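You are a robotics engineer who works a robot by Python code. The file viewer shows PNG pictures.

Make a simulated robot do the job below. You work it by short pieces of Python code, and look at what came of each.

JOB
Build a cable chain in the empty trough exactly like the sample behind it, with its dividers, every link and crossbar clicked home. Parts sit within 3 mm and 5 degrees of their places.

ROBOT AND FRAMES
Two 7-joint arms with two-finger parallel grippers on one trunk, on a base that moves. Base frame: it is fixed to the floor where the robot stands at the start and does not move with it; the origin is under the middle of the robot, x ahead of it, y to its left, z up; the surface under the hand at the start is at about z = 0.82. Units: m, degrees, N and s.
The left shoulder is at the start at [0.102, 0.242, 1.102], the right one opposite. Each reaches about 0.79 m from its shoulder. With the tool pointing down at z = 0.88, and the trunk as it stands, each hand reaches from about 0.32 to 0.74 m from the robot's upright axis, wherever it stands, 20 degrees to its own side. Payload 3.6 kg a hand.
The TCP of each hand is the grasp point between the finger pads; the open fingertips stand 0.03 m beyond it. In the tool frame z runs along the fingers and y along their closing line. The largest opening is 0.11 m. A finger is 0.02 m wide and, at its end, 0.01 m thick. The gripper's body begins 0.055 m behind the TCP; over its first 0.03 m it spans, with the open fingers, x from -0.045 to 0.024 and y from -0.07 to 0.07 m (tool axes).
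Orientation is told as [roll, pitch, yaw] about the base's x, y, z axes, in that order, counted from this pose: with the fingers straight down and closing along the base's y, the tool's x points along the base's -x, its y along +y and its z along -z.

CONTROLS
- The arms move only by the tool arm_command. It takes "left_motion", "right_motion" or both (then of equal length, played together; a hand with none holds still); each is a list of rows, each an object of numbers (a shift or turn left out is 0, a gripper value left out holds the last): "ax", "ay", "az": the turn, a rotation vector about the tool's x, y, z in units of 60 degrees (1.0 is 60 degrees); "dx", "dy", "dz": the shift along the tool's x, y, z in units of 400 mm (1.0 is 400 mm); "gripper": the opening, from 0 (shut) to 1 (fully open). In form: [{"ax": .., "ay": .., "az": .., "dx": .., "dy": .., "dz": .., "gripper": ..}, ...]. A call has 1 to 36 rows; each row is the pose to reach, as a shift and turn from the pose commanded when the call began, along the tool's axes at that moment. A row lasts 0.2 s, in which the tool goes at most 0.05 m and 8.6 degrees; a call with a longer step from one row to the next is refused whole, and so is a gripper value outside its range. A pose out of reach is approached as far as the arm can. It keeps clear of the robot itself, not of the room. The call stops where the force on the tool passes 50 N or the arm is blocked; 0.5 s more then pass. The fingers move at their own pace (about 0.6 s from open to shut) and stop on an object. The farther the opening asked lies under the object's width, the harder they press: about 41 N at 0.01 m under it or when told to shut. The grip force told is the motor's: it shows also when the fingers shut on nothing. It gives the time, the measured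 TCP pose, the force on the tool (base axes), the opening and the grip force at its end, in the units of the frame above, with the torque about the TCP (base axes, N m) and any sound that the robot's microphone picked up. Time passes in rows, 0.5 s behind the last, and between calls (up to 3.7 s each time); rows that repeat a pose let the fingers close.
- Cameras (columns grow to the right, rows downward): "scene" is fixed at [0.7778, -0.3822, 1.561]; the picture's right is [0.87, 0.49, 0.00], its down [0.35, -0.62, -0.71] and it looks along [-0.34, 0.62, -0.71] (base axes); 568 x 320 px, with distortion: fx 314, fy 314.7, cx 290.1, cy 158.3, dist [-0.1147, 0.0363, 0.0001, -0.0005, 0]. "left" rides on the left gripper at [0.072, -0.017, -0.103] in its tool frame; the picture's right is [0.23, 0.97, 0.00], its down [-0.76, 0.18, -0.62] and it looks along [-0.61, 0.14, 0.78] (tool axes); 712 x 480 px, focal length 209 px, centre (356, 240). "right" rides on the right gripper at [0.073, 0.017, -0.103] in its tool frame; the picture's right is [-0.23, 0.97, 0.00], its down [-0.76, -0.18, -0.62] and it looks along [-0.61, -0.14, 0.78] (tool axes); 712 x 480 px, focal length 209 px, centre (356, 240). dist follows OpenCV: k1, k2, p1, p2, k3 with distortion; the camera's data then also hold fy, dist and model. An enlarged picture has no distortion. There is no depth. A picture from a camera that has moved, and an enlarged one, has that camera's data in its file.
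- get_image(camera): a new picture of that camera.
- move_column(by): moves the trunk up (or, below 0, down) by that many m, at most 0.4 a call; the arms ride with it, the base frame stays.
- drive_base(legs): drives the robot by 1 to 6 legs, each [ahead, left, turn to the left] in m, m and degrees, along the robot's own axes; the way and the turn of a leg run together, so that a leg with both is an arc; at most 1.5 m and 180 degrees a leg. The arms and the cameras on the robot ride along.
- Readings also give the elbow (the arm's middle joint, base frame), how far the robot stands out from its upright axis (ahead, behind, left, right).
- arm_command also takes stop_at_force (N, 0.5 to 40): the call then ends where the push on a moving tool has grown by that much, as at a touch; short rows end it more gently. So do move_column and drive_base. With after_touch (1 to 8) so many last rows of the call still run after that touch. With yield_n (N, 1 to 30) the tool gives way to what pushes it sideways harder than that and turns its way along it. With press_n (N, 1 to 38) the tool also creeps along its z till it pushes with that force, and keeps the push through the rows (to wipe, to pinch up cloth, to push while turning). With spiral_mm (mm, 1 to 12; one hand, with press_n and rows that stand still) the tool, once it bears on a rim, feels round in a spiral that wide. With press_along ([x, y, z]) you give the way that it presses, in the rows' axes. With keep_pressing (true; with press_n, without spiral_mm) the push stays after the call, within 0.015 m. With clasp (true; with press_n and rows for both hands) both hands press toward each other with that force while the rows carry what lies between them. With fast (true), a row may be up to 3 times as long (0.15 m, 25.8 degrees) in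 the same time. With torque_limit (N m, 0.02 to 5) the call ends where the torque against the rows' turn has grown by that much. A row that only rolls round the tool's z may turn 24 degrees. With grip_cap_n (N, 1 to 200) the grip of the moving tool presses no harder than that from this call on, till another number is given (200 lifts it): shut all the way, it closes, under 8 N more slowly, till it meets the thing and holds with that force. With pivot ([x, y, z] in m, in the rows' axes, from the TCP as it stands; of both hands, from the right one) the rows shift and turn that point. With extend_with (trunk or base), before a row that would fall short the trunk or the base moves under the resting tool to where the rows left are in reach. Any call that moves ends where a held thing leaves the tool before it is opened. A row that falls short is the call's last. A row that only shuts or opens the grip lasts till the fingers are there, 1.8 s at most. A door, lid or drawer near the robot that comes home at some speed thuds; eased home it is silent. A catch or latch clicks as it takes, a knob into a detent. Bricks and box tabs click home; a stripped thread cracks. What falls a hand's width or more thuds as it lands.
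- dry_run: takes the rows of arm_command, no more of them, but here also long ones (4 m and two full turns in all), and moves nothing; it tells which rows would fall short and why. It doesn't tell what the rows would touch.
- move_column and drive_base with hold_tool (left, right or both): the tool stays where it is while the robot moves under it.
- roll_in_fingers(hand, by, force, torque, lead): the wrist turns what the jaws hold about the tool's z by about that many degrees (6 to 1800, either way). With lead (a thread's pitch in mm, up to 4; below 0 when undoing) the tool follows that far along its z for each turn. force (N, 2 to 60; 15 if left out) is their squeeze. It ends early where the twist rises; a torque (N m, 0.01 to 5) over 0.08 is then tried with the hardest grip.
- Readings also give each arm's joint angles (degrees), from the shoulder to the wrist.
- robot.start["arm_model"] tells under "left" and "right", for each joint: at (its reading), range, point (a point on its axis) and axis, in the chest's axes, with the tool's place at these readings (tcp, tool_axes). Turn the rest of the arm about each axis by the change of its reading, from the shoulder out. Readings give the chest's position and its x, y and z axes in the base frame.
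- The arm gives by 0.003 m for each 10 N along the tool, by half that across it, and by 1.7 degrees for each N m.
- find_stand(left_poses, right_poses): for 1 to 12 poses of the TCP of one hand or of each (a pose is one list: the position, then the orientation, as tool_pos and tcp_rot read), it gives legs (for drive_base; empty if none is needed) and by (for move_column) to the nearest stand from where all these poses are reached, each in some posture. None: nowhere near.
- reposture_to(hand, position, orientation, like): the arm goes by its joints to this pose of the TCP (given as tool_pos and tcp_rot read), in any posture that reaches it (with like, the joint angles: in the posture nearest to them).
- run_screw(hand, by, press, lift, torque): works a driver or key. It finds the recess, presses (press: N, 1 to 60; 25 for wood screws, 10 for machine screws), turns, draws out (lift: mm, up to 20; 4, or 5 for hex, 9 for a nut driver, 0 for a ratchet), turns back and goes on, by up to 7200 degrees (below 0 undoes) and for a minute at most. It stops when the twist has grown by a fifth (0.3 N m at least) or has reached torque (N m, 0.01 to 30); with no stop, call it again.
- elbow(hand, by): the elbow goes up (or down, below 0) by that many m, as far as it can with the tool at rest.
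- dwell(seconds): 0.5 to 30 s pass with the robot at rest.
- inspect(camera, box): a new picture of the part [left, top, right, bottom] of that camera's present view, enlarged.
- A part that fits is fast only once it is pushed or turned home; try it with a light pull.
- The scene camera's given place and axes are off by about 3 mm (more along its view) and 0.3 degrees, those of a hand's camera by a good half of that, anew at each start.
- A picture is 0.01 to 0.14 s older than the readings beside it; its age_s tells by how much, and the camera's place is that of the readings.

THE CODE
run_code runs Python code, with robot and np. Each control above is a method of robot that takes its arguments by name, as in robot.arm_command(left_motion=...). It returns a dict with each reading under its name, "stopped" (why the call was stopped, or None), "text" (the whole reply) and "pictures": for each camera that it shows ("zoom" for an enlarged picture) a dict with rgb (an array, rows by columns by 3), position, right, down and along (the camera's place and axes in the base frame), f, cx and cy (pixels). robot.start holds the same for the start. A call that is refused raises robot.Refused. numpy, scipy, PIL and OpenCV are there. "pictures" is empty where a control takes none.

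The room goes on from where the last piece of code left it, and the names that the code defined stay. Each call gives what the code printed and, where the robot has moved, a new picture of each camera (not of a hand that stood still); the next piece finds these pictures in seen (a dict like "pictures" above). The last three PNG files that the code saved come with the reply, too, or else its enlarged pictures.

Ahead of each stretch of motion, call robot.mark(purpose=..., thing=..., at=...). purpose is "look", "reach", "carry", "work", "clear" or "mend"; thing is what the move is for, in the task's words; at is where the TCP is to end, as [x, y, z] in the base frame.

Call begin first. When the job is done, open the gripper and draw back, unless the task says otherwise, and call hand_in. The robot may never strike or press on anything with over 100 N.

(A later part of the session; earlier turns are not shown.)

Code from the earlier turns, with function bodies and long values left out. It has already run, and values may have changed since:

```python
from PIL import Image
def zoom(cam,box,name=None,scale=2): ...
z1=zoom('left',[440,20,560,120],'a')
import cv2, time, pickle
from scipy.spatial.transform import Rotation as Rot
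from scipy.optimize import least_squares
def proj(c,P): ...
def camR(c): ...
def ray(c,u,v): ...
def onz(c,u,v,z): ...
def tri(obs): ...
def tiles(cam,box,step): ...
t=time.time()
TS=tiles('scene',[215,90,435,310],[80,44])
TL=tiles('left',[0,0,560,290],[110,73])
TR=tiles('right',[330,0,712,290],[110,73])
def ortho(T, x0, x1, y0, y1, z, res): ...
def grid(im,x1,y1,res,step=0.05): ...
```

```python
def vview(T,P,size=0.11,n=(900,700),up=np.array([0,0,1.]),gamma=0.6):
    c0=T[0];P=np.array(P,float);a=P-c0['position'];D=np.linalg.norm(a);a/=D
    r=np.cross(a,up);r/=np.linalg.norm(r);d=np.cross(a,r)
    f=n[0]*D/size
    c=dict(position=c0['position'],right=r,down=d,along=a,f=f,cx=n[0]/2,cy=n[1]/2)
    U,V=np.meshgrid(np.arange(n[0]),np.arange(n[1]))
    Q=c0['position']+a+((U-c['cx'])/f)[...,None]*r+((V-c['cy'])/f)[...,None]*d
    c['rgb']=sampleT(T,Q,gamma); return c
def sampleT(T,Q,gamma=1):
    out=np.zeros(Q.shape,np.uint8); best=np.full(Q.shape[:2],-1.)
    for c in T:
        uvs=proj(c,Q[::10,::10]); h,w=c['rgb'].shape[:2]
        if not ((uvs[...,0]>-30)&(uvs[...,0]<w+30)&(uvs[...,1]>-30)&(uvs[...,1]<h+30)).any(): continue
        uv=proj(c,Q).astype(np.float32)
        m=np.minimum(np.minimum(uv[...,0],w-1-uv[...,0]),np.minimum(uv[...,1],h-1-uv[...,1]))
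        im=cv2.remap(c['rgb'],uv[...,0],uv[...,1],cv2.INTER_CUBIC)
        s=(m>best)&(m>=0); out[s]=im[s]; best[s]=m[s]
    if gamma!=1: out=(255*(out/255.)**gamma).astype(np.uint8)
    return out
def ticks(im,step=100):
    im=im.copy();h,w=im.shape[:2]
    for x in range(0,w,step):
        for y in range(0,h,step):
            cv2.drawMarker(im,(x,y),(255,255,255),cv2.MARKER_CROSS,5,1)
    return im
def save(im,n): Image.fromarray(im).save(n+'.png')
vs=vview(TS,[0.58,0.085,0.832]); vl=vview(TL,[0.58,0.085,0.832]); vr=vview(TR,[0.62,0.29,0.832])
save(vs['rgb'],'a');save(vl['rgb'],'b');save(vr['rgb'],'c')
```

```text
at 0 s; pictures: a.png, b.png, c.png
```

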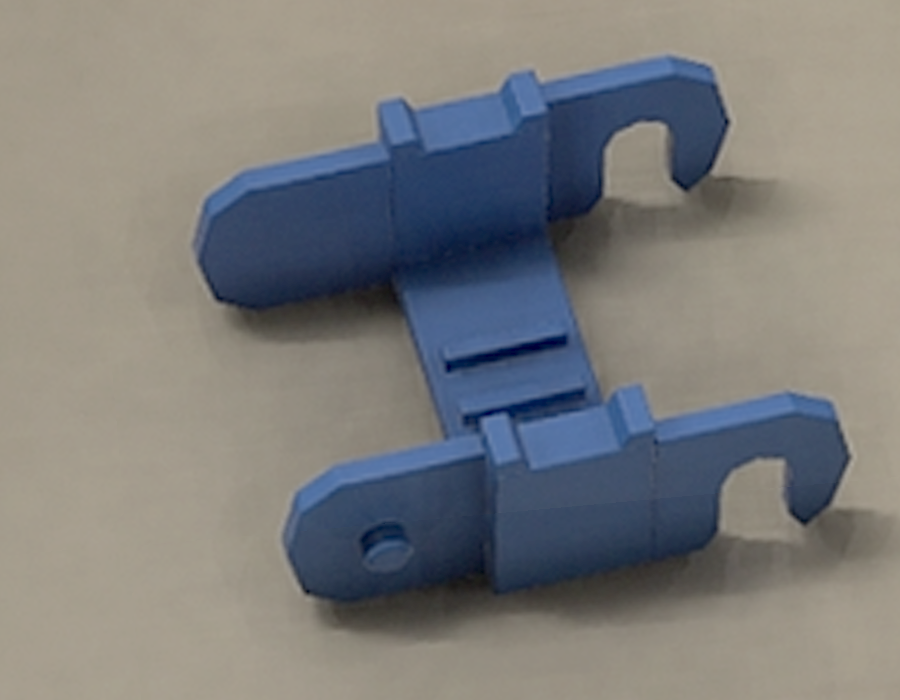

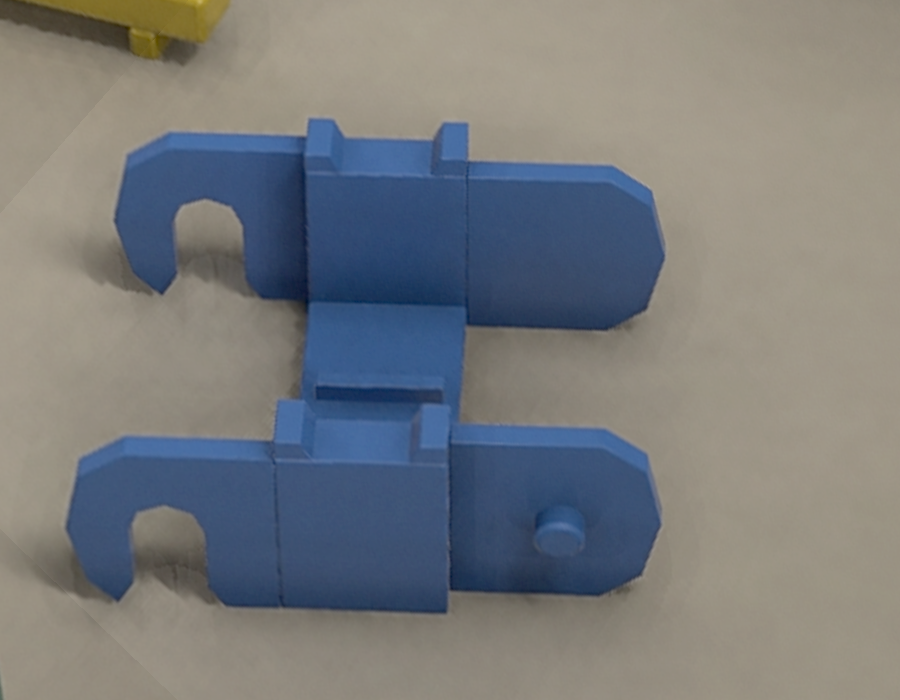

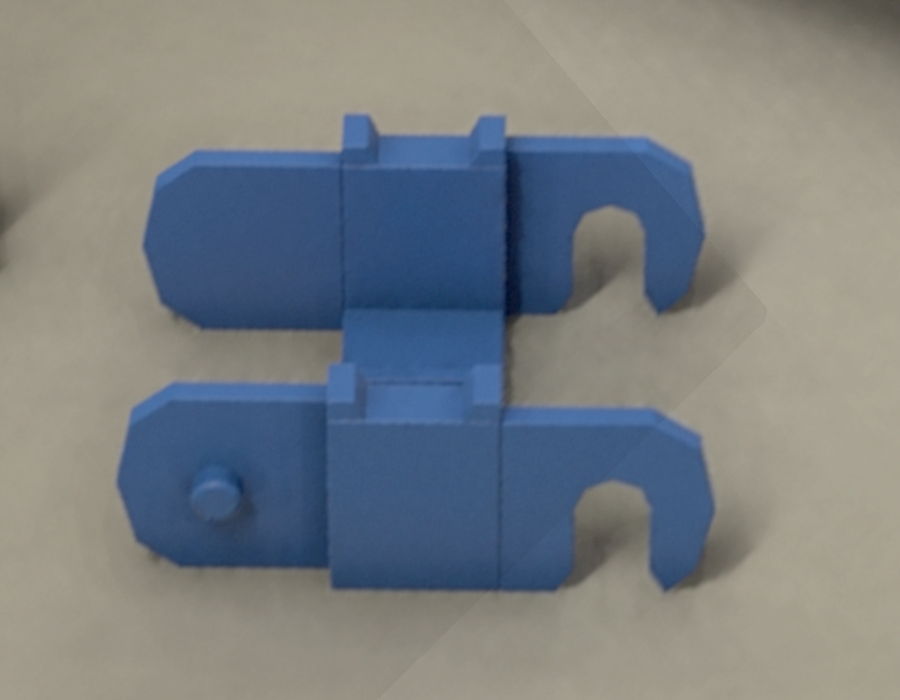

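```python
np.set_printoptions(precision=4,suppress=True,linewidth=160)
pairs=[((534,71),(276,429)),((541,86),(279,402)),((379,101),(448,433)),((386,117),(449,405)),((647,401),(309,119)),((488,433),(468,123))]
Ps=[]
for a,b in pairs:
    P,e=tri([(vs,*a),(vl,*b)]);Ps.append(P);print(P,e)
Ps=np.array(Ps)
ctr=(Ps[0]+Ps[2]+Ps[4]+Ps[5])/4
ev=(Ps[0]+Ps[2]-Ps[4]-Ps[5])/2; print('W',np.linalg.norm(ev),'L',np.linalg.norm(Ps[0]-Ps[2]),np.linalg.norm(Ps[4]-Ps[5]),'t',np.linalg.norm(Ps[0]-Ps[1]))
ang=np.arctan2(ev[1],ev[0])-np.pi/2;print(np.degrees(ang),ctr)
# left-only local frame
zt=ctr[2]
Q=np.array([onz(vl,*b,zt) for a,b in pairs]); ctr=(Q[0]+Q[2]+Q[4]+Q[5])/4; ev=(Q[0]+Q[2]-Q[4]-Q[5])/2; W=np.linalg.norm(ev); ev/=W; eu=np.array([ev[1],-ev[0],0]);print(W,np.degrees(np.arctan2(eu[1],eu[0])))
def onpl(c,u,v,P0,n):
    d=ray(c,u,v); return c['position']+d*((P0-c['position'])@n)/(d@n)
Rl=np.array([eu,ev,[0,0,1]])
def loc(P): return (Rl@(P-ctr))*1000
print('outer face')
for p in [(280,608),(447,612),(447,463),(275,459),(122,451),(79,474),(66,527),(82,578),(117,601),(133,584),(129,528),(136,511),(165,504),(195,512),(206,531),(209,587),(224,606),(302,444),(311,460),(411,462),(423,447),(560,538),(536,538),(585,538)]:
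    print(p,loc(onpl(vl,*p,ctr+ev*W/2,ev)))
print('far inner face')
tin=np.linalg.norm(Q[0]-Q[1]);print(tin)
for p in [(306,172),(468,176),(466,304),(309,302),(611,181),(652,203),(665,255),(648,311),(607,329),(467,325)]:
    print(p,loc(onpl(vl,*p,ctr-ev*(W/2-tin),ev)))
```

```text
[0.5772 0.1185 0.8463] [np.float64(0.00018362478947011424), np.float64(0.00018362478947032734)]
[0.5792 0.1159 0.8474] [np.float64(0.00013230552097602153), np.float64(0.00013230552097598315)]
[0.5616 0.1065 0.8468] [np.float64(0.00013818190502173263), np.float64(0.00013818190502192426)]
[0.5637 0.1038 0.8479] [np.float64(0.00016222467048447627), np.float64(0.00016222467048472694)]
[0.609  0.0775 0.8477] [np.float64(0.00037749944297677245), np.float64(0.00037749944297673147)]
[0.5934 0.0656 0.8481] [np.float64(0.0002983624244255713), np.float64(0.00029836242442568767)]
W 0.05186312883002489 L 0.019743320835009025 0.019641234507477724 t 0.003445704090834361
37.84673379358505 [0.5853 0.092  0.8472]
0.05328216830289426 38.154327831145125
outer face
(280, 608) [ 10.3518  26.6411 -31.2026]
(447, 612) [ -9.7282  26.6411 -30.8757]
(447, 463) [-9.7421 26.6411 -4.8599]
(275, 459) [10.1395 26.6411 -5.1559]
(122, 451) [27.8435 26.6411 -4.6722]
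(79, 474) [33.1062 26.6411 -8.8107]
(66, 527) [ 35.2594  26.6411 -18.0479]
(82, 578) [ 33.9545  26.6411 -27.0122]
(117, 601) [ 29.9893  26.6411 -30.9585]
(133, 584) [ 27.8782  26.6411 -27.7761]
(129, 528) [ 27.7884  26.6411 -17.8466]
(136, 511) [ 26.7915  26.6411 -14.8417]
(165, 504) [ 23.307   26.6411 -13.4594]
(195, 512) [ 19.8394  26.6411 -14.6676]
(206, 531) [ 18.6873  26.6411 -17.9119]
(209, 587) [ 18.7607  26.6411 -27.8433]
(224, 606) [ 17.0971  26.6411 -31.1926]
(302, 444) [ 6.9444 26.6411 -2.4917]
(311, 460) [ 5.9727 26.6411 -5.1213]
(411, 462) [-5.5872 26.6411 -4.8944]
(423, 447) [-6.9848 26.6411 -2.3188]
(560, 538) [-23.0059  26.6411 -17.0271]
(536, 538) [-20.1916  26.6411 -17.1695]
(585, 538) [-25.9349  26.6411 -16.8788]
far inner face
0.004319490874794217
(306, 172) [ 10.0623 -22.3216  -5.0345]
(468, 176) [-10.068  -22.3216  -4.8589]
(466, 304) [ -9.8833 -22.3216 -27.0585]
(309, 302) [ 10.2574 -22.3216 -27.6057]
(611, 181) [-27.7917 -22.3216  -4.9509]
(652, 203) [-32.9913 -22.3216  -8.4452]
(665, 255) [-34.9464 -22.3216 -17.2983]
(648, 311) [-33.1576 -22.3216 -27.2627]
(607, 329) [-28.0178 -22.3216 -30.7333]
(467, 325) [-10.0227 -22.3216 -30.8289]
at 0 s; pictures: none, as the robot has not moved
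```

```python
def mosaic(ims,ncol):
    h=max(i.shape[0] for i in ims);w=max(i.shape[1] for i in ims)
    nr=-(-len(ims)//ncol);out=np.zeros((nr*h,ncol*w,3),np.uint8)
    for k,i in enumerate(ims): out[k//ncol*h:k//ncol*h+i.shape[0],k%ncol*w:k%ncol*w+i.shape[1]]=i
    return out
V={}
L=[(TS,[0.54,0.17,0.825],.075),(TL,[0.515,0.275,0.825],.075),(TR,[0.515,0.275,0.825],.075),(TS,[0.68,0.06,0.825],.075),(TL,[0.68,0.06,0.825],.075),(TR,[0.52,0.212,0.825],.075)]
VA=[vview(T,P,s,(480,400)) for T,P,s in L];save(mosaic([v['rgb'] for v in VA],3),'a')
L=[(TS,[0.497,-0.088,0.832],.05),(TL,[0.497,-0.088,0.832],.05),(TR,[0.497,-0.088,0.832],.05),(TS,[0.428,0.068,0.832],.05),(TL,[0.428,0.068,0.832],.05),(TR,[0.428,0.068,0.832],.05)]
VB=[vview(T,P,s,(480,400)) for T,P,s in L];save(mosaic([v['rgb'] for v in VB],3),'b')
L=[(TS,[0.705,0.165,0.832],.1),(TS,[0.33,0.52,0.832],.1)]
VC=[vview(T,P,s,(700,600)) for T,P,s in L];save(mosaic([v['rgb'] for v in VC],2),'c')
```

```text
at 0 s; pictures: a.png, b.png, c.png
```

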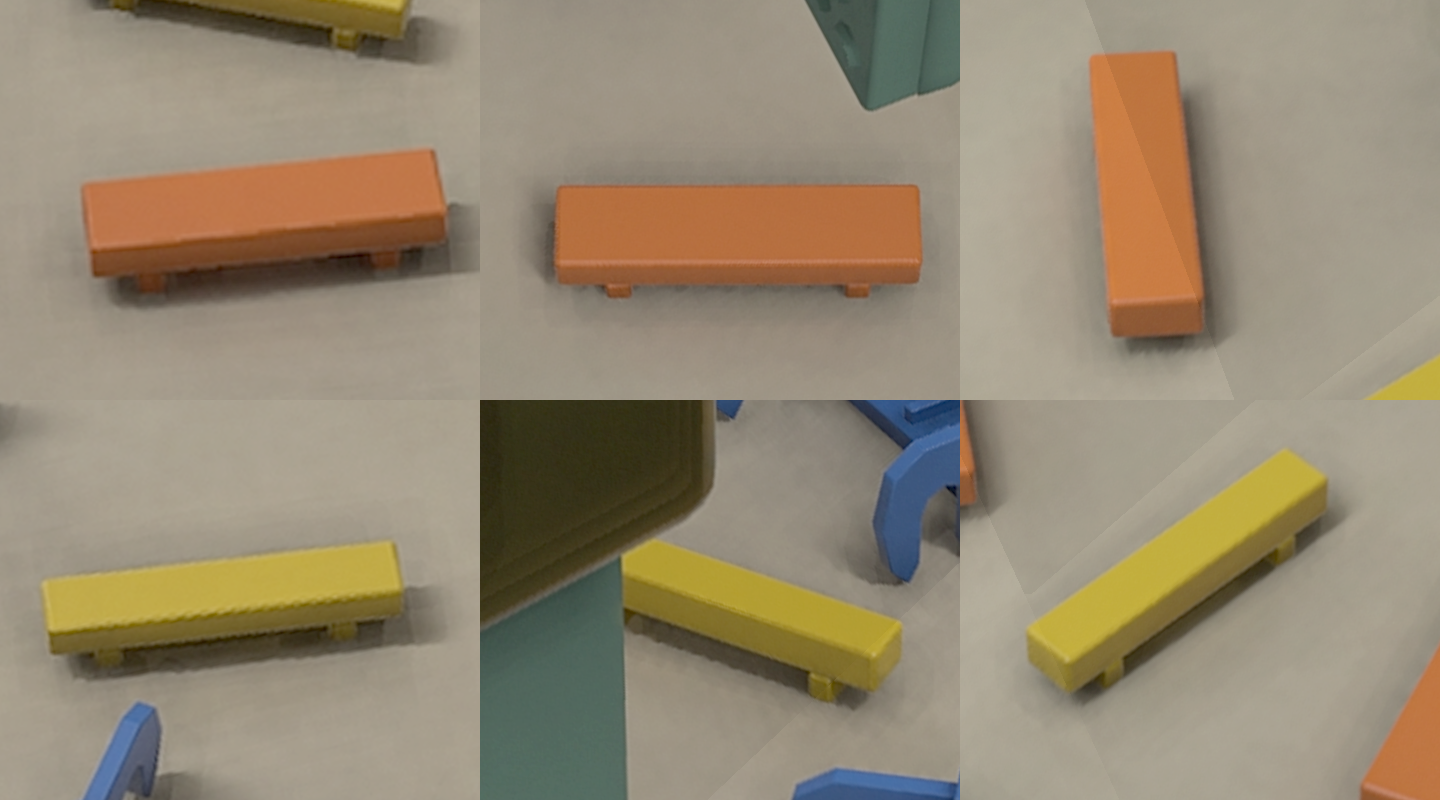

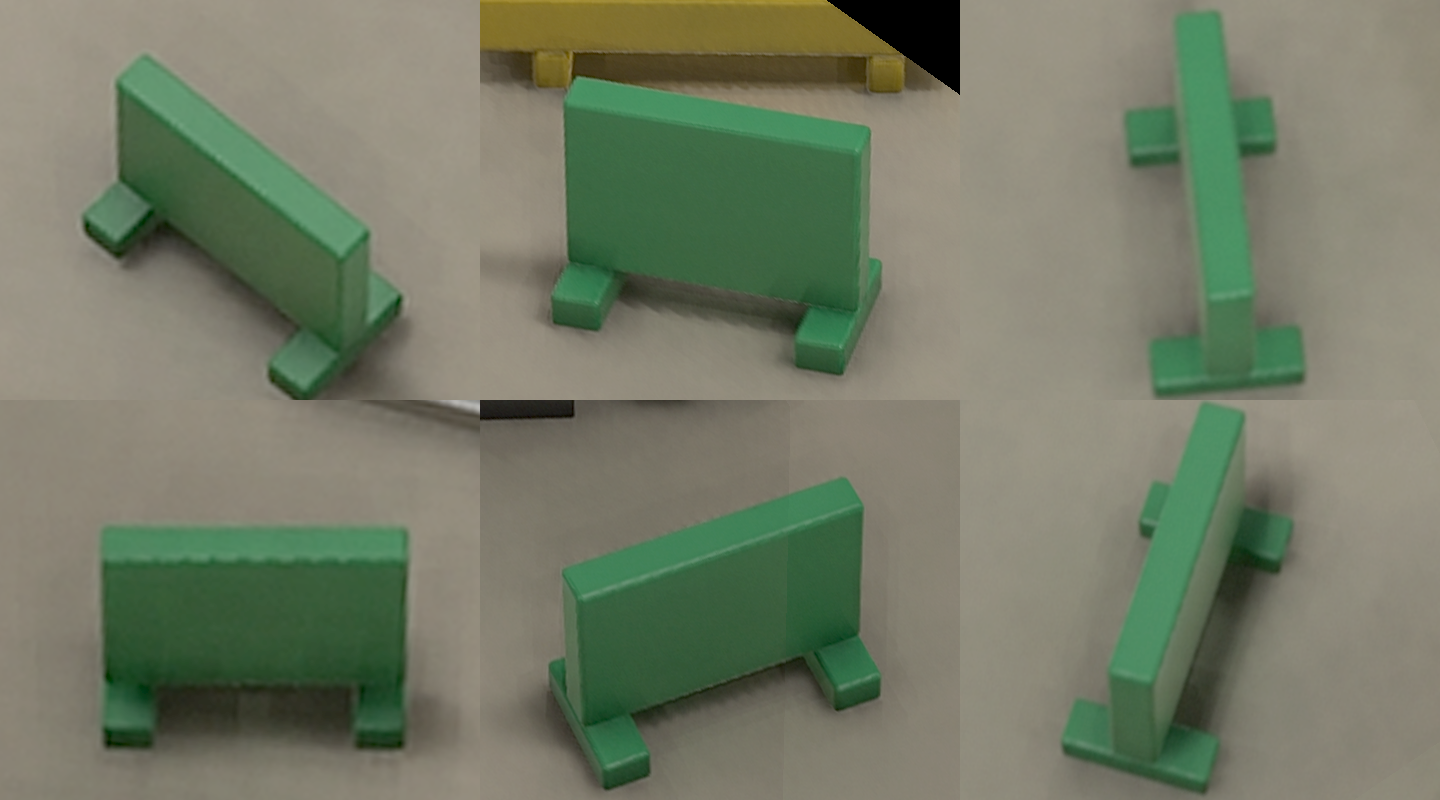

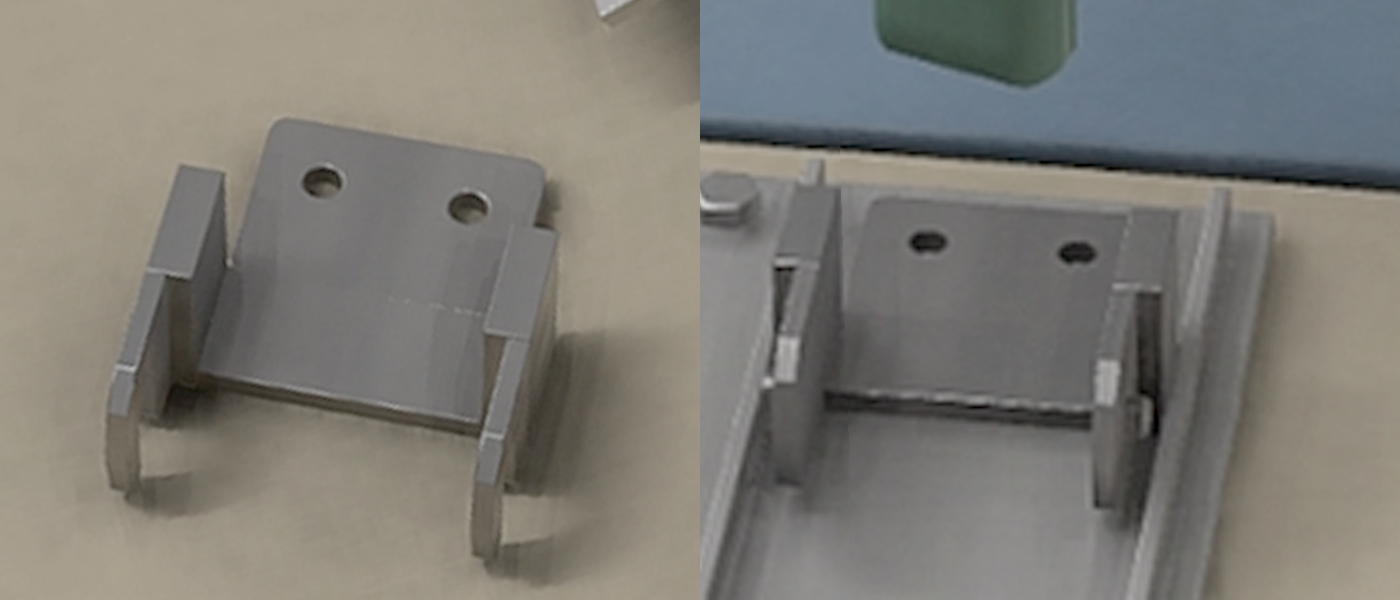

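```python
src=r'''
D=dict(Wo=27.3,Wi=20.3,to=3.0,ti=3.0,H=26.,Lm=10.,tf=3.,hl=5.,aB=5.8,aK=8.1,ch=1.2,P=23.,Re=12.2,sl=4.5,pr=3.,pl=2.7,r0=2.9,r1=4.7,ru=7.5,rh=2.5,
 bL=28.,bwO=7.,bwY=4.75,bt=7.,bh=4.,bv0=16.2,bv1=19.8,btO=5.,btY=3.,
 dL=16.,dt=2.3,dH=25.,df=5.,dw=8.,dh=3.,eL=34.,eW=21.,tw0=29.,tw1=31.,th=6.)
def prism(poly,ax,lo,hi,smooth=False):
    poly=np.array(poly,float);n=len(poly);V=np.zeros((2*n,3))
    o=[i for i in range(3) if i!=ax]
    V[:n,o]=poly;V[n:,o]=poly;V[:n,ax]=min(lo,hi);V[n:,ax]=max(lo,hi)
    return (V,n,ax,smooth)
def box(u0,u1,v0,v1,w0,w1): return prism([(u0,w0),(u1,w0),(u1,w1),(u0,w1)],1,v0,v1)
def hookpoly(d):
    P,H,Re,s=d['P'],d['H'],d['Re'],d['sl'];c=H/2
    return [(d['Lm'],0),(P-s-1.7,0),(P-s,3.2),(P-s,c),(P-s*.74,c+s*.72),(P,c+s),(P+s*.74,c+s*.72),(P+s,c),(P+s,3.2),(P+s+1.9,0),(P+Re-1.9,3.8),(P+Re,c),(P+Re-1.9,H-3.8),(P+4.9,H),(d['Lm'],H)]
def pinpoly(d):
    P,H,Re=d['P'],d['H'],d['Re'];c=H/2
    return [(-d['Lm'],0),(-d['Lm'],H),(-P-4.9,H),(-P-Re+1.9,H-3.8),(-P-Re,c),(-P-Re+1.9,3.8),(-P-4.9,0)]
def model(kind,d):
    out=[]
    if kind in 'KBEF':
        Lm,H=d['Lm'],d['H']
        out.append(box(-Lm,Lm,-d['Wi'],d['Wi'],0,d['tf']))
        for s in (1,-1):
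            out.append(box(-Lm,Lm,s*d['Wi'],s*d['Wo'],0,H))
            if kind!='F': out.append(prism(hookpoly(d),1,s*(d['Wo']-d['to']),s*d['Wo']))
            if kind!='E':
                out.append(prism(pinpoly(d),1,s*d['Wi'],s*(d['Wi']+d['ti'])))
                a=np.arange(12)*np.pi/6
                out.append(prism(np.c_[-d['P']+d['pr']*np.cos(a),H/2+d['pr']*np.sin(a)],1,s*(d['Wi']+d['ti']),s*(d['Wi']+d['ti']+d['pl']),True))
            if kind in 'KB':
                a=d['a'+kind]
                for t in (1,-1):
                    out.append(prism([(t*a,H),(t*Lm,H),(t*Lm,H+d['hl']),(t*(a+d['ch']),H+d['hl']),(t*(a+1e-3),H+d['hl']*.45)],1,s*d['Wi'],s*d['Wo']))
                out.append(box(-d['ru'],d['ru'],s*d['r0'],s*d['r1'],d['tf'],d['tf']+d['rh']))
        if kind=='E': out.append(box(-d['eL'],-Lm,-d['eW'],d['eW'],0,d['tf']))
        if kind=='F': out.append(box(Lm,d['eL'],-d['eW'],d['eW'],0,d['tf']))
    if kind in 'OY':
        w=d['bw'+kind];t=d['bt'+kind]
        out.append(box(-w,w,-d['bL'],d['bL'],d['bh'],d['bh']+d['bt']))
        for s in (1,-1): out.append(box(-t,t,s*d['bv0'],s*d['bv1'],0,d['bh']))
    if kind=='D':
        out.append(box(-d['dL'],d['dL'],-d['dt'],d['dt'],d['dh'],d['dH']))
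        for s in (1,-1): out.append(box(s*(d['dL']-d['df']),s*d['dL'],-d['dw'],d['dw'],0,d['dh']))
    if kind=='T':
        for s in (1,-1): out.append(box(-395,35,s*d['tw0'],s*d['tw1'],0,d['th']))
    return out
def earclip(p):
    idx=list(range(len(p)));T=[]
    cr=lambda a,b,c:(b[0]-a[0])*(c[1]-a[1])-(b[1]-a[1])*(c[0]-a[0])
    if sum(cr(p[0],p[i],p[i+1]) for i in range(1,len(p)-1))<0: idx=idx[::-1]
    while len(idx)>3:
        for k in range(len(idx)):
            a,b,c=idx[k-1],idx[k],idx[(k+1)%len(idx)]
            if cr(p[a],p[b],p[c])<=0: continue
            if any(cr(p[a],p[b],p[j])>0 and cr(p[b],p[c],p[j])>0 and cr(p[c],p[a],p[j])>0 for j in idx if j not in(a,b,c)): continue
            T.append((a,b,c));idx.pop(k);break
        else: break
    T.append(tuple(idx[:3]));return T
_topo={}
def verts(kind,d): return np.concatenate([p[0] for p in model(kind,d)])/1000
def topo(kind):
    if kind not in _topo:
        E=[];T=[];o=0
        for V,n,ax,sm in model(kind,D):
            tr=earclip(V[:n,[i for i in range(3) if i!=ax]])
            for a,b,c in tr: T+=[(o+a,o+b,o+c),(o+n+a,o+n+b,o+n+c)]
            for i in range(n):
                j=(i+1)%n
                T+=[(o+i,o+j,o+n+j),(o+i,o+n+j,o+n+i)]
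                E+=[(o+i,o+j),(o+n+i,o+n+j)]
                if not sm: E.append((o+i,o+n+i))
            o+=2*n
        _topo[kind]=(np.array(E),np.array(T))
    return _topo[kind]
def cast(o,dirs,TR):
    a=TR[:,0];e1=TR[:,1]-a;e2=TR[:,2]-a;s=o-a
    N=np.cross(e1,e2);A=np.cross(e2,s);B=np.cross(s,e1);tn=(e2*B).sum(1)
    det=-(dirs@N.T)
    with np.errstate(all='ignore'):
        u=(dirs@A.T)/det;v=(dirs@B.T)/det;t=tn[None]/det
    t=np.where((u>=0)&(v>=0)&(u+v<=1)&(t>0),t,np.inf)
    k=t.argmin(1);tt=t[np.arange(len(k)),k]
    n=N[k]/(np.linalg.norm(N[k],axis=1,keepdims=True)+1e-18);n[~np.isfinite(tt)]=0
    return tt,n
def Tm(p,R):
    T=np.eye(4);T[:3,:3]=R;T[:3,3]=p;return T
def Tp(x,y,z,yaw): return Tm([x,y,z],Rot.from_euler('z',yaw,degrees=True).as_matrix())
def ap(T,P): return P@T[:3,:3].T+T[:3,3]
def tris(kind,T,d=None): return ap(T,verts(kind,d or D))[topo(kind)[1]]
def samples(kind,T,c,occ=None,sp=0.0012,d=None):
    V=ap(T,verts(kind,d or D));E,Tr=topo(kind)
    I=[];J=[];S=[]
    for i,j in E:
        L=np.linalg.norm(V[i]-V[j]);n=int(L/(sp*(4 if kind=='T' else 1)))
        if n<1: continue
        m=min(0.0007/L,.3)
        s=m+(1-2*m)*(np.arange(n)+.5)/n;I+=[i]*n;J+=[j]*n;S+=list(s)
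    I=np.array(I);J=np.array(J);S=np.array(S)
    P=V[I]*(1-S[:,None])+V[J]*S[:,None]
    uv=proj(c,P);h,w=c['rgb'].shape[:2]
    k=(uv[:,0]>8)&(uv[:,0]<w-9)&(uv[:,1]>8)&(uv[:,1]<h-9);I,J,S,P=I[k],J[k],S[k],P[k]
    if len(I)==0: return I,J,S,np.zeros(0,bool)
    o=c['position'];dv=P-o;dist=np.linalg.norm(dv,axis=1);dv/=dist[:,None]
    e=V[J]-V[I];e/=np.linalg.norm(e,axis=1,keepdims=True)
    nr=np.cross(dv,e);sn=np.linalg.norm(nr,axis=1);nr/=sn[:,None]+1e-12
    TR=V[Tr]
    if occ is not None and len(occ): TR=np.concatenate([TR,occ])
    def cs(eps):
        q=P+nr*eps-o;return cast(o,q/np.linalg.norm(q,axis=1,keepdims=True),TR)
    t1,n1=cs(2e-5);t2,n2=cs(-2e-5)
    vis=(np.minimum(t1,t2)>dist-3e-4)&(np.minimum(t1,t2)<dist+3e-4)&(sn>0.25)
    jump=np.maximum(t1,t2)>dist+1e-3
    crease=np.abs((n1*n2).sum(1))<0.8
    t3,n3=cs(5e-4);t4,n4=cs(-5e-4)
    same=lambda ta,na,tb,nb:((~np.isfinite(ta))&(~np.isfinite(tb)))|((np.abs((na*nb).sum(1))>0.8)&(np.abs(np.nan_to_num(ta,posinf=9)-np.nan_to_num(tb,posinf=9))<0.004))
    k=vis&(jump|crease)&same(t1,n1,t3,n3)&same(t2,n2,t4,n4)
    sil=~np.isfinite(np.maximum(t1,t2))
    return I[k],J[k],S[k],sil[k]
def prep(c,sig=1.0):
    if 'blur' not in c:
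        c['blur']=cv2.GaussianBlur(c['rgb'].astype(np.float32),(0,0),sig)
        c['valid']=cv2.erode((c['rgb'].sum(2)>0).astype(np.uint8),np.ones((7,7),np.uint8))
def match(kind,T,c,Rmm,occ=None,sp=0.0012,d=None,thr=2.0):
    prep(c);I,J,S,sil=samples(kind,T,c,occ,sp,d)
    if len(I)==0: return None
    V=ap(T,verts(kind,d or D));P=V[I]*(1-S[:,None])+V[J]*S[:,None]
    uv=proj(c,P);tg=proj(c,P+(V[J]-V[I])*1e-3)-uv;tg/=np.linalg.norm(tg,axis=1,keepdims=True);n=np.c_[-tg[:,1],tg[:,0]]
    ppm=c['f']/np.linalg.norm(P.mean(0)-c['position'])/1000
    R=max(Rmm*ppm,2.5);ks=np.arange(-np.ceil(R)-1.5,np.ceil(R)+1.6,.5)
    prof=0
    for a in (-2,0,2):
        q=(uv[:,None]+n[:,None]*ks[None,:,None]+a*tg[:,None]).astype(np.float32)
        prof=prof+cv2.remap(c['blur'],q[...,0],q[...,1],cv2.INTER_LINEAR,borderMode=cv2.BORDER_REPLICATE)/3
    g=np.linalg.norm(prof[:,2:]-prof[:,:-2],axis=2);kk=ks[1:-1]
    pk=(g[:,1:-1]>=g[:,:-2])&(g[:,1:-1]>g[:,2:])
    sc=np.where(pk,g[:,1:-1]*np.exp(-.5*(kk[1:-1]/R)**2*1.5),0);b=sc.argmax(1)+1;r=np.arange(len(b))
    g0,g1,g2=g[r,b-1],g[r,b],g[r,b+1];off=kk[b]+.5*np.clip(.5*(g0-g2)/(g0-2*g1+g2-1e-9),-1,1)
    ok=(sc.max(1)>0)&(g1>thr)&(c['valid'][uv[:,1].astype(int),uv[:,0].astype(int)]>0)
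    q=uv+n*off[:,None]
    return dict(I=I[ok],J=J[ok],S=S[ok],q=q[ok],n=n[ok],w=np.clip(g1[ok]/12,.15,1),ppm=ppm,N=len(I),sil=sil[ok])
def resid(m,V,c):
    P=V[m['I']]*(1-m['S'][:,None])+V[m['J']]*m['S'][:,None]
    return ((proj(c,P)-m['q'])*m['n']).sum(1)/m['ppm']
def perturb(T,x): return Tm(T[:3,3]+np.array(x[:3])/1000,Rot.from_rotvec(np.radians(x[3:6])).as_matrix()@T[:3,:3])
def fit(kind,T,views,dof=(0,1,5),Rs=(4,3,2,1.2,.8,.5),occ=None,prior=None,local=False):
    dof=list(dof);V0=verts(kind,D);Tin=T
    for R in Rs:
        ms=[(match(kind,T,c,R,occ),c) for c in views];ms=[(m,c) for m,c in ms if m is not None and len(m['I'])]
        def TT(x):
            z=np.zeros(6);z[dof]=x
            if local: return T@perturb(np.eye(4),z)
            return perturb(T,z)
        def f(x):
            V=ap(TT(x),V0);return np.concatenate([resid(m,V,c)*m['w'] for m,c in ms])
        s=least_squares(f,np.zeros(len(dof)),loss='cauchy',f_scale=R/4,diff_step=None,x_scale=1.0)
        T=TT(s.x)
    V=ap(T,V0);r=np.concatenate([resid(m,V,c) for m,c in ms])
    return T,dict(n=sum(m['N'] for m,c in ms),inl=int((np.abs(r)<.25).sum()),med=round(float(np.median(np.abs(r))),3))
def overlay(c,objs,occ=None,scale=1,col=(255,0,0),cc=None):
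    im=c['rgb'].copy()
    if scale!=1: im=cv2.resize(im,None,fx=scale,fy=scale,interpolation=cv2.INTER_CUBIC)
    for kind,T in objs:
        I,J,S,sil=samples(kind,T,c,occ,0.0008);V=ap(T,verts(kind,D))
        if len(I)==0: continue
        for p in (proj(c,V[I]*(1-S[:,None])+V[J]*S[:,None])+.5)*scale-.5:
            cv2.circle(im,(int(round(p[0]*16)),int(round(p[1]*16))),12,(0,255,255) if kind=='O' else col,-1,cv2.LINE_AA,4)
    return im
def pose4(T): return np.array([*T[:3,3],np.degrees(np.arctan2(T[1,0],T[0,0]))])
def coarse(kind,T,c,dxy=6,dyaw=12,occ=None):
    prep(c);b=cv2.GaussianBlur(c['blur'],(0,0),1.5);gx=cv2.Sobel(b,cv2.CV_32F,1,0)/8;gy=cv2.Sobel(b,cv2.CV_32F,0,1)/8
    I,J,S,sil=samples(kind,T,c,occ,0.002);V0=verts(kind,D);P0=V0[I]*(1-S[:,None])+V0[J]*S[:,None];E0=V0[J]-V0[I]
    g=np.arange(-dxy,dxy+.1,.6)/1000;G=np.array([(a,b_,0) for a in g for b_ in g]);best=(-1,None)
    for yw in np.arange(-dyaw,dyaw+.1,1.5):
        T2=perturb(T,[0,0,0,0,0,yw]);P=ap(T2,P0);tg=proj(c,ap(T2,P0+E0*1e-3))-proj(c,P);tg/=np.linalg.norm(tg,axis=1,keepdims=True)
        q=proj(c,P[None]+G[:,None]).astype(np.float32)
        a=cv2.remap(gx,q[...,0],q[...,1],cv2.INTER_LINEAR)*(-tg[None,:,1,None])+cv2.remap(gy,q[...,0],q[...,1],cv2.INTER_LINEAR)*tg[None,:,0,None]
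        s=np.sqrt(np.minimum(np.linalg.norm(a,axis=2),15)).mean(1);k=s.argmax()
        if s[k]>best[0]: best=(s[k],perturb(T2,[*(G[k]*1000),0,0,0]))
    return best[1]
'''
open('lib1.py','w').write(src);exec(src)
ZT=0.8175
parts=dict(
 KA=('K',0.503,0.415,173),BA=('B',0.617,0.287,-37),BB=('B',0.585,0.092,38),BC=('B',0.694,-0.007,85),KB=('K',0.472,0.012,17),KC=('K',0.595,-0.056,180),KD=('K',0.814,0.046,87),
 E=('E',0.704,0.166,-94),O1=('O',0.603,0.424,-25),O2=('O',0.507,0.272,-22),O3=('O',0.541,0.168,-60),O4=('O',0.823,0.150,42),
 Y1=('Y',0.518,0.213,-80),Y2=('Y',0.678,0.058,-70),Y3=('Y',0.508,-0.130,-74),
 D1=('D',0.583,0.360,-22),D2=('D',0.428,0.068,38),D3=('D',0.497,-0.088,0),D4=('D',0.795,0.203,8))
TT={k:Tp(v[1],v[2],ZT,v[3]) for k,v in parts.items()};KIND={k:v[0] for k,v in parts.items()}
def natview(T,P,size=0.11,mag=1.25,gamma=0.7):
    n=int(T[0]['f']*mag*size/np.linalg.norm(np.array(P)-T[0]['position']));return vview(T,P,size,(n,n),gamma=gamma)
VW={};t=time.time();ims=[]
for k in parts:
    c=natview(TS,TT[k][:3,3]+[0,0,.012],.11 if KIND[k] in 'KBE' else .085);VW[k,'s']=c
    T=coarse(KIND[k],TT[k],c);T,info=fit(KIND[k],T,[c],Rs=(2,1.2,.8));TT[k]=T;print(k,pose4(T),info)
    ims.append(cv2.resize(overlay(c,[(KIND[k],T)],scale=1),(280,280)))
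save(mosaic(ims,5),'a');print(time.time()-t)
```

```text
KA [  0.5049   0.4087   0.8175 171.6928] {'n': 710, 'inl': 202, 'med': 0.528}
BA [  0.6167   0.2851   0.8175 -40.7178] {'n': 793, 'inl': 326, 'med': 0.313}
BB [ 0.5863  0.0902  0.8175 38.3599] {'n': 731, 'inl': 329, 'med': 0.305}
BC [ 0.6926 -0.0062  0.8175 81.4867] {'n': 711, 'inl': 286, 'med': 0.327}
KB [ 0.4715  0.0105  0.8175 15.0131] {'n': 743, 'inl': 284, 'med': 0.3}
KC [   0.5943   -0.0584    0.8175 -179.9381] {'n': 785, 'inl': 273, 'med': 0.332}
KD [ 0.8138  0.049   0.8175 84.0756] {'n': 415, 'inl': 140, 'med': 0.312}
E [  0.7048   0.1656   0.8175 -94.6611] {'n': 408, 'inl': 207, 'med': 0.217}
O1 [  0.6043   0.4248   0.8175 -27.65  ] {'n': 189, 'inl': 69, 'med': 0.339}
O2 [  0.509    0.2738   0.8175 -23.9753] {'n': 188, 'inl': 68, 'med': 0.331}
O3 [  0.5442   0.1691   0.8175 -59.6928] {'n': 162, 'inl': 103, 'med': 0.152}
O4 [ 0.822   0.1514  0.8175 42.9893] {'n': 180, 'inl': 106, 'med': 0.153}
Y1 [  0.5214   0.2133   0.8175 -79.9099] {'n': 173, 'inl': 143, 'med': 0.078}
Y2 [  0.6771   0.0598   0.8175 -69.8688] {'n': 155, 'inl': 136, 'med': 0.08}
Y3 [  0.5098  -0.1291   0.8175 -73.6993] {'n': 172, 'inl': 129, 'med': 0.148}
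D1 [  0.5836   0.3568   0.8175 -24.4499] {'n': 206, 'inl': 100, 'med': 0.252}
D2 [ 0.4296  0.0684  0.8175 38.0658] {'n': 151, 'inl': 107, 'med': 0.168}
D3 [ 0.4973 -0.088   0.8175  1.1744] {'n': 206, 'inl': 142, 'med': 0.177}
D4 [ 0.793   0.204   0.8175 20.1365] {'n': 195, 'inl': 112, 'med': 0.219}
18.664910316467285
at 0 s; pictures: a.png
```

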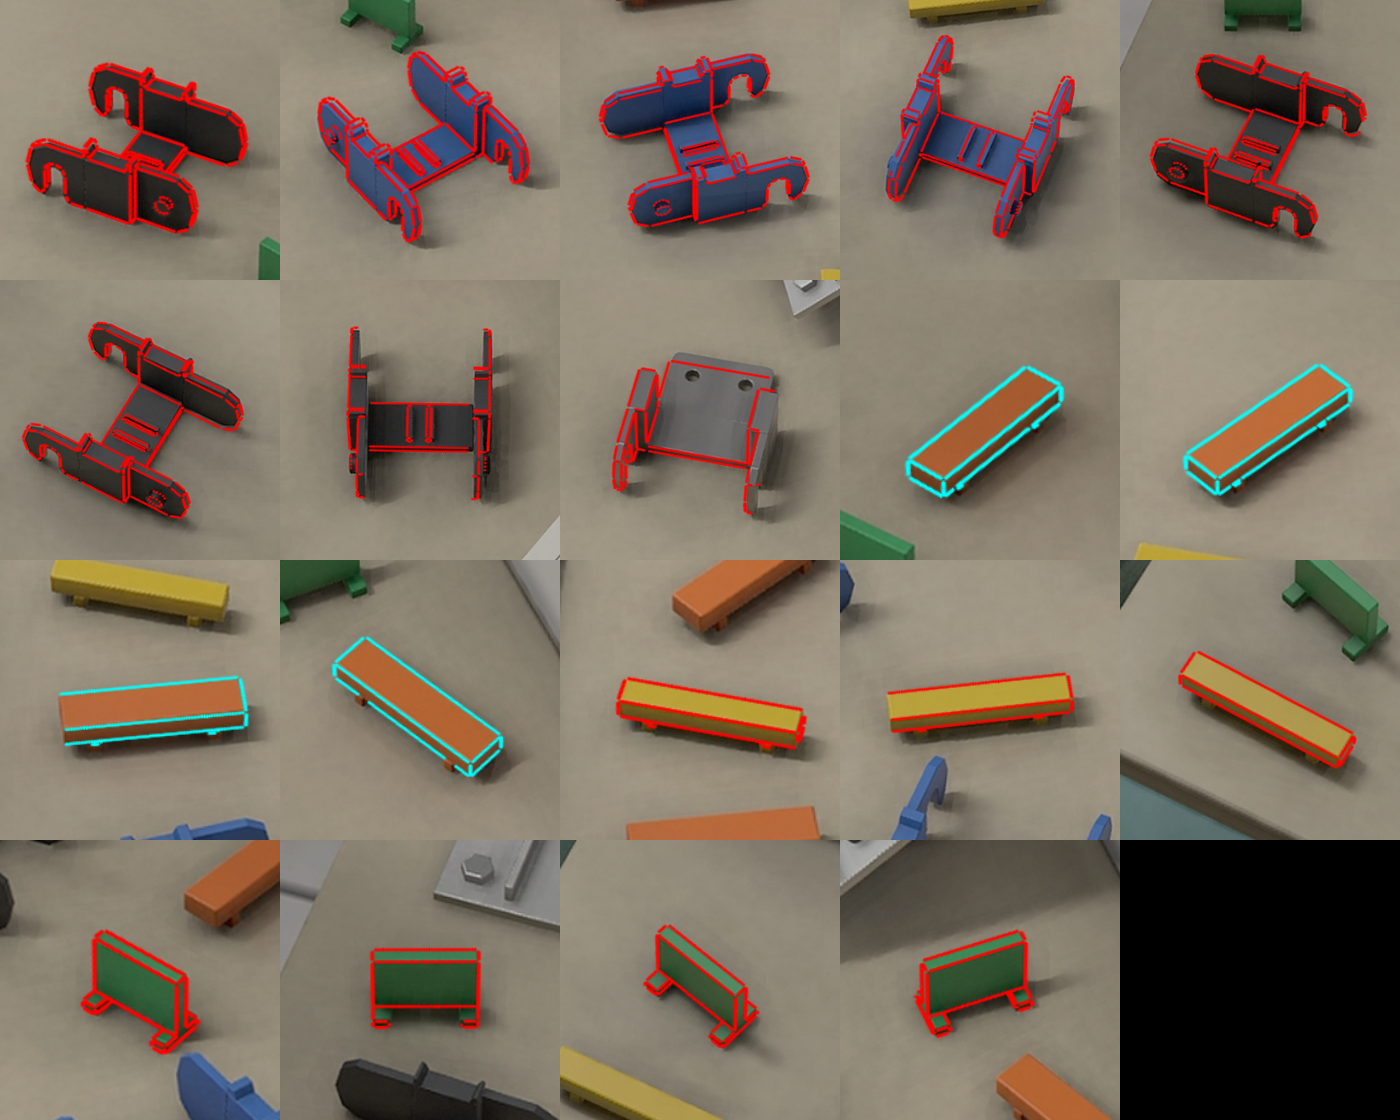

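```python
use={'l':['KA','BA','BB','BC','KB','KC','O1','O2','D1','D2','D3'],'r':['BA','KB','KC','O1','O2','O3','Y1','Y2','Y3','D1','D2','D3']}
TV={(k,'s'):TT[k] for k in parts}
t=time.time()
for cam,T_ in (('l',TL),('r',TR)):
    for k in use[cam]:
        c=natview(T_,TT[k][:3,3]+[0,0,.012],.11 if KIND[k] in 'KBE' else .085);VW[k,cam]=c
        T=coarse(KIND[k],TT[k],c,dxy=7,dyaw=3);T,info=fit(KIND[k],T,[c],Rs=(2,1.2,.8));TV[k,cam]=T;print(k,cam,(pose4(T)-pose4(TT[k]))*[1000,1000,1000,1],info)
print(time.time()-t)
# dims with free per-view poses
def fitdims(keys,names,Rs):
    global D
    for R in Rs:
        ms={kc:match(KIND[kc[0]],TV[kc],VW[kc],R) for kc in keys}
        d0=dict(D)
        def un(x):
            d=dict(d0);d.update({n:d0[n]+x[i] for i,n in enumerate(names)});return d
        def f(x):
            d=un(x);Vk={k:verts(k,d) for k in set(KIND[kc[0]] for kc in keys)};o=[x[:len(names)]*.3]
            for i,kc in enumerate(keys):
                p=x[len(names)+3*i:][:3];o.append(resid(ms[kc],ap(perturb(TV[kc],[p[0],p[1],0,0,0,p[2]]),Vk[KIND[kc[0]]]),VW[kc])*ms[kc]['w'])
            return np.concatenate(o)
        s=least_squares(f,np.zeros(len(names)+3*len(keys)),loss='cauchy',f_scale=R/4,max_nfev=8)
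        D=un(s.x)
        for i,kc in enumerate(keys):
            p=s.x[len(names)+3*i:][:3];TV[kc]=perturb(TV[kc],[p[0],p[1],0,0,0,p[2]])
        print(R,np.median(np.abs(s.fun)).round(3),{n:round(float(D[n]),2) for n in names})
D['eL']=40.
LN=['Wo','Wi','to','ti','H','Lm','tf','hl','aB','aK','ch','P','Re','sl','pr','pl','r0','r1','ru','rh','eL','eW']
fitdims([kc for kc in TV if KIND[kc[0]] in 'KBE'],LN,(2,1.5,1.2,.8))
BN=['bL','bwO','bwY','bt','bh','bv0','bv1','btO','btY'];DN=['dL','dt','dH','df','dw','dh']
fitdims([kc for kc in TV if KIND[kc[0]] in 'OY'],BN,(2,1.5,1.2,.8))
fitdims([kc for kc in TV if KIND[kc[0]] in 'D'],DN,(2,1.5,1.2,.8))
print(time.time()-t)
```

```text
KA l [-1.9421  4.6689  0.      2.0026] {'n': 749, 'inl': 265, 'med': 0.352}
BA l [-1.1129  2.2833  0.      1.6417] {'n': 776, 'inl': 349, 'med': 0.25}
BB l [-1.0886  2.5285  0.     -0.5635] {'n': 529, 'inl': 260, 'med': 0.242}
BC l [0.3818 1.1561 0.     0.1237] {'n': 706, 'inl': 319, 'med': 0.273}
KB l [-0.3492 -0.1036  0.      1.9307] {'n': 492, 'inl': 189, 'med': 0.401}
KC l [  0.2995   1.0471   0.     359.7944] {'n': 692, 'inl': 281, 'med': 0.308}
O1 l [-0.2917  3.3381  0.      0.5865] {'n': 186, 'inl': 167, 'med': 0.09}
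O2 l [-0.395   1.0199  0.      0.5117] {'n': 170, 'inl': 162, 'med': 0.147}
D1 l [-1.1188  3.8371  0.      2.499 ] {'n': 200, 'inl': 148, 'med': 0.099}
D2 l [-1.0024  0.1121  0.      0.2292] {'n': 195, 'inl': 151, 'med': 0.151}
D3 l [ 0.2354 -0.6978  0.      0.2054] {'n': 197, 'inl': 127, 'med': 0.141}
BA r [-0.0165  6.7597  0.      1.0218] {'n': 497, 'inl': 247, 'med': 0.23}
KB r [-1.5117  2.1574  0.      0.8942] {'n': 497, 'inl': 280, 'med': 0.169}
KC r [1.7565 1.4511 0.     1.0668] {'n': 355, 'inl': 163, 'med': 0.186}
O1 r [-5.0123 -0.2397  0.      0.4108] {'n': 87, 'inl': 49, 'med': 0.103}
O2 r [-0.6388  7.2111  0.      0.4803] {'n': 84, 'inl': 72, 'med': 0.036}
O3 r [0.6916 5.0221 0.     0.6956] {'n': 182, 'inl': 145, 'med': 0.088}
Y1 r [-0.3449  6.1127  0.      0.2902] {'n': 176, 'inl': 126, 'med': 0.16}
Y2 r [4.1544 2.4607 0.     0.029 ] {'n': 76, 'inl': 64, 'med': 0.064}
Y3 r [ 1.2737 -2.7842  0.      0.1858] {'n': 172, 'inl': 151, 'med': 0.127}
D1 r [-0.998   8.1552  0.     -6.6029] {'n': 156, 'inl': 75, 'med': 0.232}
D2 r [-2.4141  2.3713  0.     -0.0696] {'n': 187, 'inl': 158, 'med': 0.144}
D3 r [-0.0298 -1.5238  0.      0.5829] {'n': 113, 'inl': 88, 'med': 0.081}
12.711823463439941
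2 0.156 {'Wo': 27.78, 'Wi': 21.07, 'to': 2.96, 'ti': 3.0, 'H': 25.92, 'Lm': 9.93, 'tf': 3.51, 'hl': 2.95, 'aB': 5.6, 'aK': 8.24, 'ch': 1.37, 'P': 22.91, 'Re': 11.9, 'sl': 3.93, 'pr': 3.14, 'pl': 2.91, 'r0': 4.08, 'r1': 4.43, 'ru': 8.1, 'rh': 1.74, 'eL': 38.97, 'eW': 20.94}
1.5 0.119 {'Wo': 27.86, 'Wi': 21.05, 'to': 3.07, 'ti': 3.11, 'H': 25.79, 'Lm': 9.93, 'tf': 3.57, 'hl': 2.92, 'aB': 5.63, 'aK': 7.95, 'ch': 1.1, 'P': 22.89, 'Re': 11.89, 'sl': 3.83, 'pr': 3.26, 'pl': 3.1, 'r0': 4.23, 'r1': 4.57, 'ru': 8.06, 'rh': 1.79, 'eL': 38.9, 'eW': 20.88}
1.2 0.109 {'Wo': 27.86, 'Wi': 21.04, 'to': 3.09, 'ti': 3.12, 'H': 25.77, 'Lm': 9.92, 'tf': 3.58, 'hl': 2.95, 'aB': 5.6, 'aK': 7.79, 'ch': 1.2, 'P': 22.86, 'Re': 11.9, 'sl': 3.8, 'pr': 3.23, 'pl': 3.11, 'r0': 3.86, 'r1': 4.85, 'ru': 8.03, 'rh': 2.2, 'eL': 38.91, 'eW': 20.84}
0.8 0.104 {'Wo': 27.85, 'Wi': 21.05, 'to': 3.1, 'ti': 3.11, 'H': 25.77, 'Lm': 9.94, 'tf': 3.52, 'hl': 2.95, 'aB': 5.6, 'aK': 7.71, 'ch': 1.2, 'P': 22.84, 'Re': 11.92, 'sl': 3.75, 'pr': 3.17, 'pl': 3.08, 'r0': 4.06, 'r1': 4.6, 'ru': 8.89, 'rh': 1.65, 'eL': 38.93, 'eW': 20.83}
2 0.1 {'bL': 27.73, 'bwO': 6.7, 'bwY': 4.76, 'bt': 7.37, 'bh': 5.95, 'bv0': 15.65, 'bv1': 21.19, 'btO': 2.44, 'btY': 1.14}
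1.5 0.087 {'bL': 27.47, 'bwO': 6.64, 'bwY': 4.73, 'bt': 7.33, 'bh': 9.98, 'bv0': 14.79, 'bv1': 15.36, 'btO': 2.44, 'btY': -2.9}
1.2 0.088 {'bL': 27.46, 'bwO': 6.64, 'bwY': 4.74, 'bt': 7.33, 'bh': 9.89, 'bv0': 15.96, 'bv1': 15.86, 'btO': 3.36, 'btY': -3.64}
0.8 0.078 {'bL': 27.44, 'bwO': 6.65, 'bwY': 4.74, 'bt': 7.3, 'bh': 9.89, 'bv0': 15.86, 'bv1': 15.86, 'btO': 3.34, 'btY': -3.64}
2 0.123 {'dL': 15.88, 'dt': 2.3, 'dH': 24.84, 'df': 5.1, 'dw': 8.04, 'dh': 3.49}
1.5 0.109 {'dL': 15.87, 'dt': 2.3, 'dH': 24.89, 'df': 5.13, 'dw': 7.99, 'dh': 3.67}
1.2 0.104 {'dL': 15.85, 'dt': 2.3, 'dH': 24.9, 'df': 5.13, 'dw': 7.97, 'dh': 3.74}
0.8 0.091 {'dL': 15.83, 'dt': 2.3, 'dH': 24.91, 'df': 5.12, 'dw': 7.96, 'dh': 3.79}
57.14150929450989
at 0 s; pictures: none, as the robot has not moved
```

```python
D.update(bL=27.7,bwO=6.75,bwY=4.75,bt=7.3,bh=4.5,bv0=16.5,bv1=20.3,btO=5.,btY=3.,r0=3.,r1=4.7,ru=7.8,rh=2.2,aK=7.7)
def corr(c,x):
    # x: shift (mm, base axes), turn (deg, base axes)
    c2=dict(c);R=Rot.from_rotvec(np.radians(x[3:6])).as_matrix();c2['position']=c['position']+np.array(x[:3])/1000
    for n in('right','down','along'): c2[n]=R@c[n]
    return c2
keys=[kc for kc in VW if kc not in [('O1','r'),('D1','r')]]
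pk=list(parts);cams='slr'
CX={c:np.zeros(6) for c in cams}
def BA(names,R,first=False,nf=10):
    global D,ZT
    ms={kc:(match(KIND[kc[0]],TV[kc],VW[kc],R) if first else match(KIND[kc[0]],TT[kc[0]],corr(VW[kc],CX[kc[1]]),R)) for kc in keys}
    d0=dict(D);nn=len(names)
    def un(x):
        d=dict(d0);d.update({n:d0[n]+x[i] for i,n in enumerate(names)})
        cx={c:CX[c]+x[nn+6*i:][:6] for i,c in enumerate(cams)};z=x[nn+18]
        T={k:perturb(TT[k],[x[nn+19+3*i],x[nn+20+3*i],z,0,0,x[nn+21+3*i]]) for i,k in enumerate(pk)}
        return d,cx,z,T
    def f(x):
        d,cx,z,T=un(x);Vk={k:verts(k,d) for k in 'KBEOYD'};o=[x[:nn]*.5]
        for c in cams:
            sg=np.array([3,3,3,.3,.3,.3])*(1 if c=='s' else .55);o.append(cx[c]/sg*.3)
        for kc in keys:
            r=resid(ms[kc],ap(T[kc[0]],Vk[KIND[kc[0]]]),corr(VW[kc],cx[kc[1]]))*ms[kc]['w']
            if not first: s=R/4;r=np.sign(r)*s*np.sqrt(np.log1p((r/s)**2))
            o.append(r)
        return np.concatenate(o)
    s=least_squares(f,np.zeros(nn+19+3*len(pk)),max_nfev=nf)
    D,cx,z,T=un(s.x);CX.update(cx);TT.update(T);ZT+=z/1000
    print(R,np.median(np.abs(s.fun)).round(3),ZT,CX)
t=time.time()
for kc in keys:
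    if KIND[kc[0]] in 'OY':
        TV[kc],_=fit(KIND[kc[0]],coarse(KIND[kc[0]],TV[kc],VW[kc],dxy=7,dyaw=1.5),[VW[kc]],Rs=(1.5,.8))
BA([],1.0,True)
for R in (1.5,1.0): BA(LN+BN+DN,R,nf=5)
print({n:round(float(v),2) for n,v in D.items()},time.time()-t)
```

```text
1.0 0.103 0.8218823331209301 {'s': array([ 0.7584, -1.8684,  4.7843,  0.1623,  0.0853,  0.1371]), 'l': array([-1.4717, -0.2211,  2.3307, -0.0854, -0.1363, -0.0808]), 'r': array([ 1.243 ,  0.7864, -3.7773,  0.0764, -0.1135, -0.0355])}
1.5 0.086 0.8232028034695384 {'s': array([-0.5682, -0.4964,  3.1413,  0.1912,  0.0948,  0.1382]), 'l': array([-1.416 , -1.2915,  2.482 , -0.0579, -0.1343, -0.0783]), 'r': array([ 1.5881,  1.4429, -3.4318,  0.0566, -0.0694, -0.0399])}
1.0 0.074 0.8232983274053429 {'s': array([-0.4998, -0.4975,  3.1225,  0.1913,  0.0983,  0.1425]), 'l': array([-1.4156, -1.3533,  2.4239, -0.0674, -0.1451, -0.0792]), 'r': array([ 1.567 ,  1.5038, -3.3691,  0.0419, -0.0791, -0.041 ])}
{'Wo': 27.76, 'Wi': 20.97, 'to': 3.08, 'ti': 3.12, 'H': 25.49, 'Lm': 9.88, 'tf': 3.49, 'hl': 2.93, 'aB': 5.63, 'aK': 7.69, 'ch': 1.15, 'P': 22.77, 'Re': 11.88, 'sl': 3.74, 'pr': 3.24, 'pl': 3.1, 'r0': 3.43, 'r1': 4.93, 'ru': 7.87, 'rh': 2.56, 'bL': 27.56, 'bwO': 6.7, 'bwY': 4.74, 'bt': 7.27, 'bh': 4.99, 'bv0': 16.22, 'bv1': 20.6, 'btO': 3.23, 'btY': 3.69, 'dL': 15.74, 'dt': 2.28, 'dH': 24.86, 'df': 5.12, 'dw': 7.85, 'dh': 3.82, 'eL': 39.04, 'eW': 20.8, 'tw0': 29.0, 'tw1': 31.0, 'th': 6.0} 46.68344306945801
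at 0 s; pictures: none, as the robot has not moved
```

```python
R0=np.diag([-1.,1,-1])
def Rtool(rpy): return Rot.from_euler('xyz',rpy,degrees=True).as_matrix()@R0
def Ttool(r,h): return Tm(r[h+'_tool_pos'],Rtool(r[h+'_tcp_rot']))
ims=[];FV={}
for h,T_ in (('left',TL),('right',TR)):
    Tt=Ttool(robot.start,h);c=T_[0]
    print(h,Tt[:3,:3].T@(c['position']-Tt[:3,3]),(camR(c)@Tt[:3,:3]))
    for s in(-1,1):
        P=ap(Tt,np.array([0,s*0.055,0.012]))
        v=vview(T_,P,0.06,(600,600),up=Tt[:3,0],gamma=.7);FV[h,s]=v;im=v['rgb'].copy()
        for x in(-.01,.01):
            for z in(0.03,0.02,0.01,0):
                p=proj(v,ap(Tt,np.array([x,s*.0551,z])));cv2.circle(im,(int(p[0]),int(p[1])),2,(255,0,0),-1)
            p=proj(v,ap(Tt,np.array([x,s*.0651,.03])));cv2.circle(im,(int(p[0]),int(p[1])),2,(255,255,0),-1)
        ims.append(im)
save(mosaic(ims,2),'a')
```

```text
left [ 0.0719 -0.0169 -0.1023] [[ 0.2262  0.9741  0.0006]
 [-0.7621  0.1774 -0.6227]
 [-0.6066  0.1404  0.7825]]
right [ 0.0736  0.0175 -0.1048] [[-0.2284  0.9736 -0.0014]
 [-0.7614 -0.1795 -0.623 ]
 [-0.6067 -0.1412  0.7823]]
at 0 s; pictures: a.png
```

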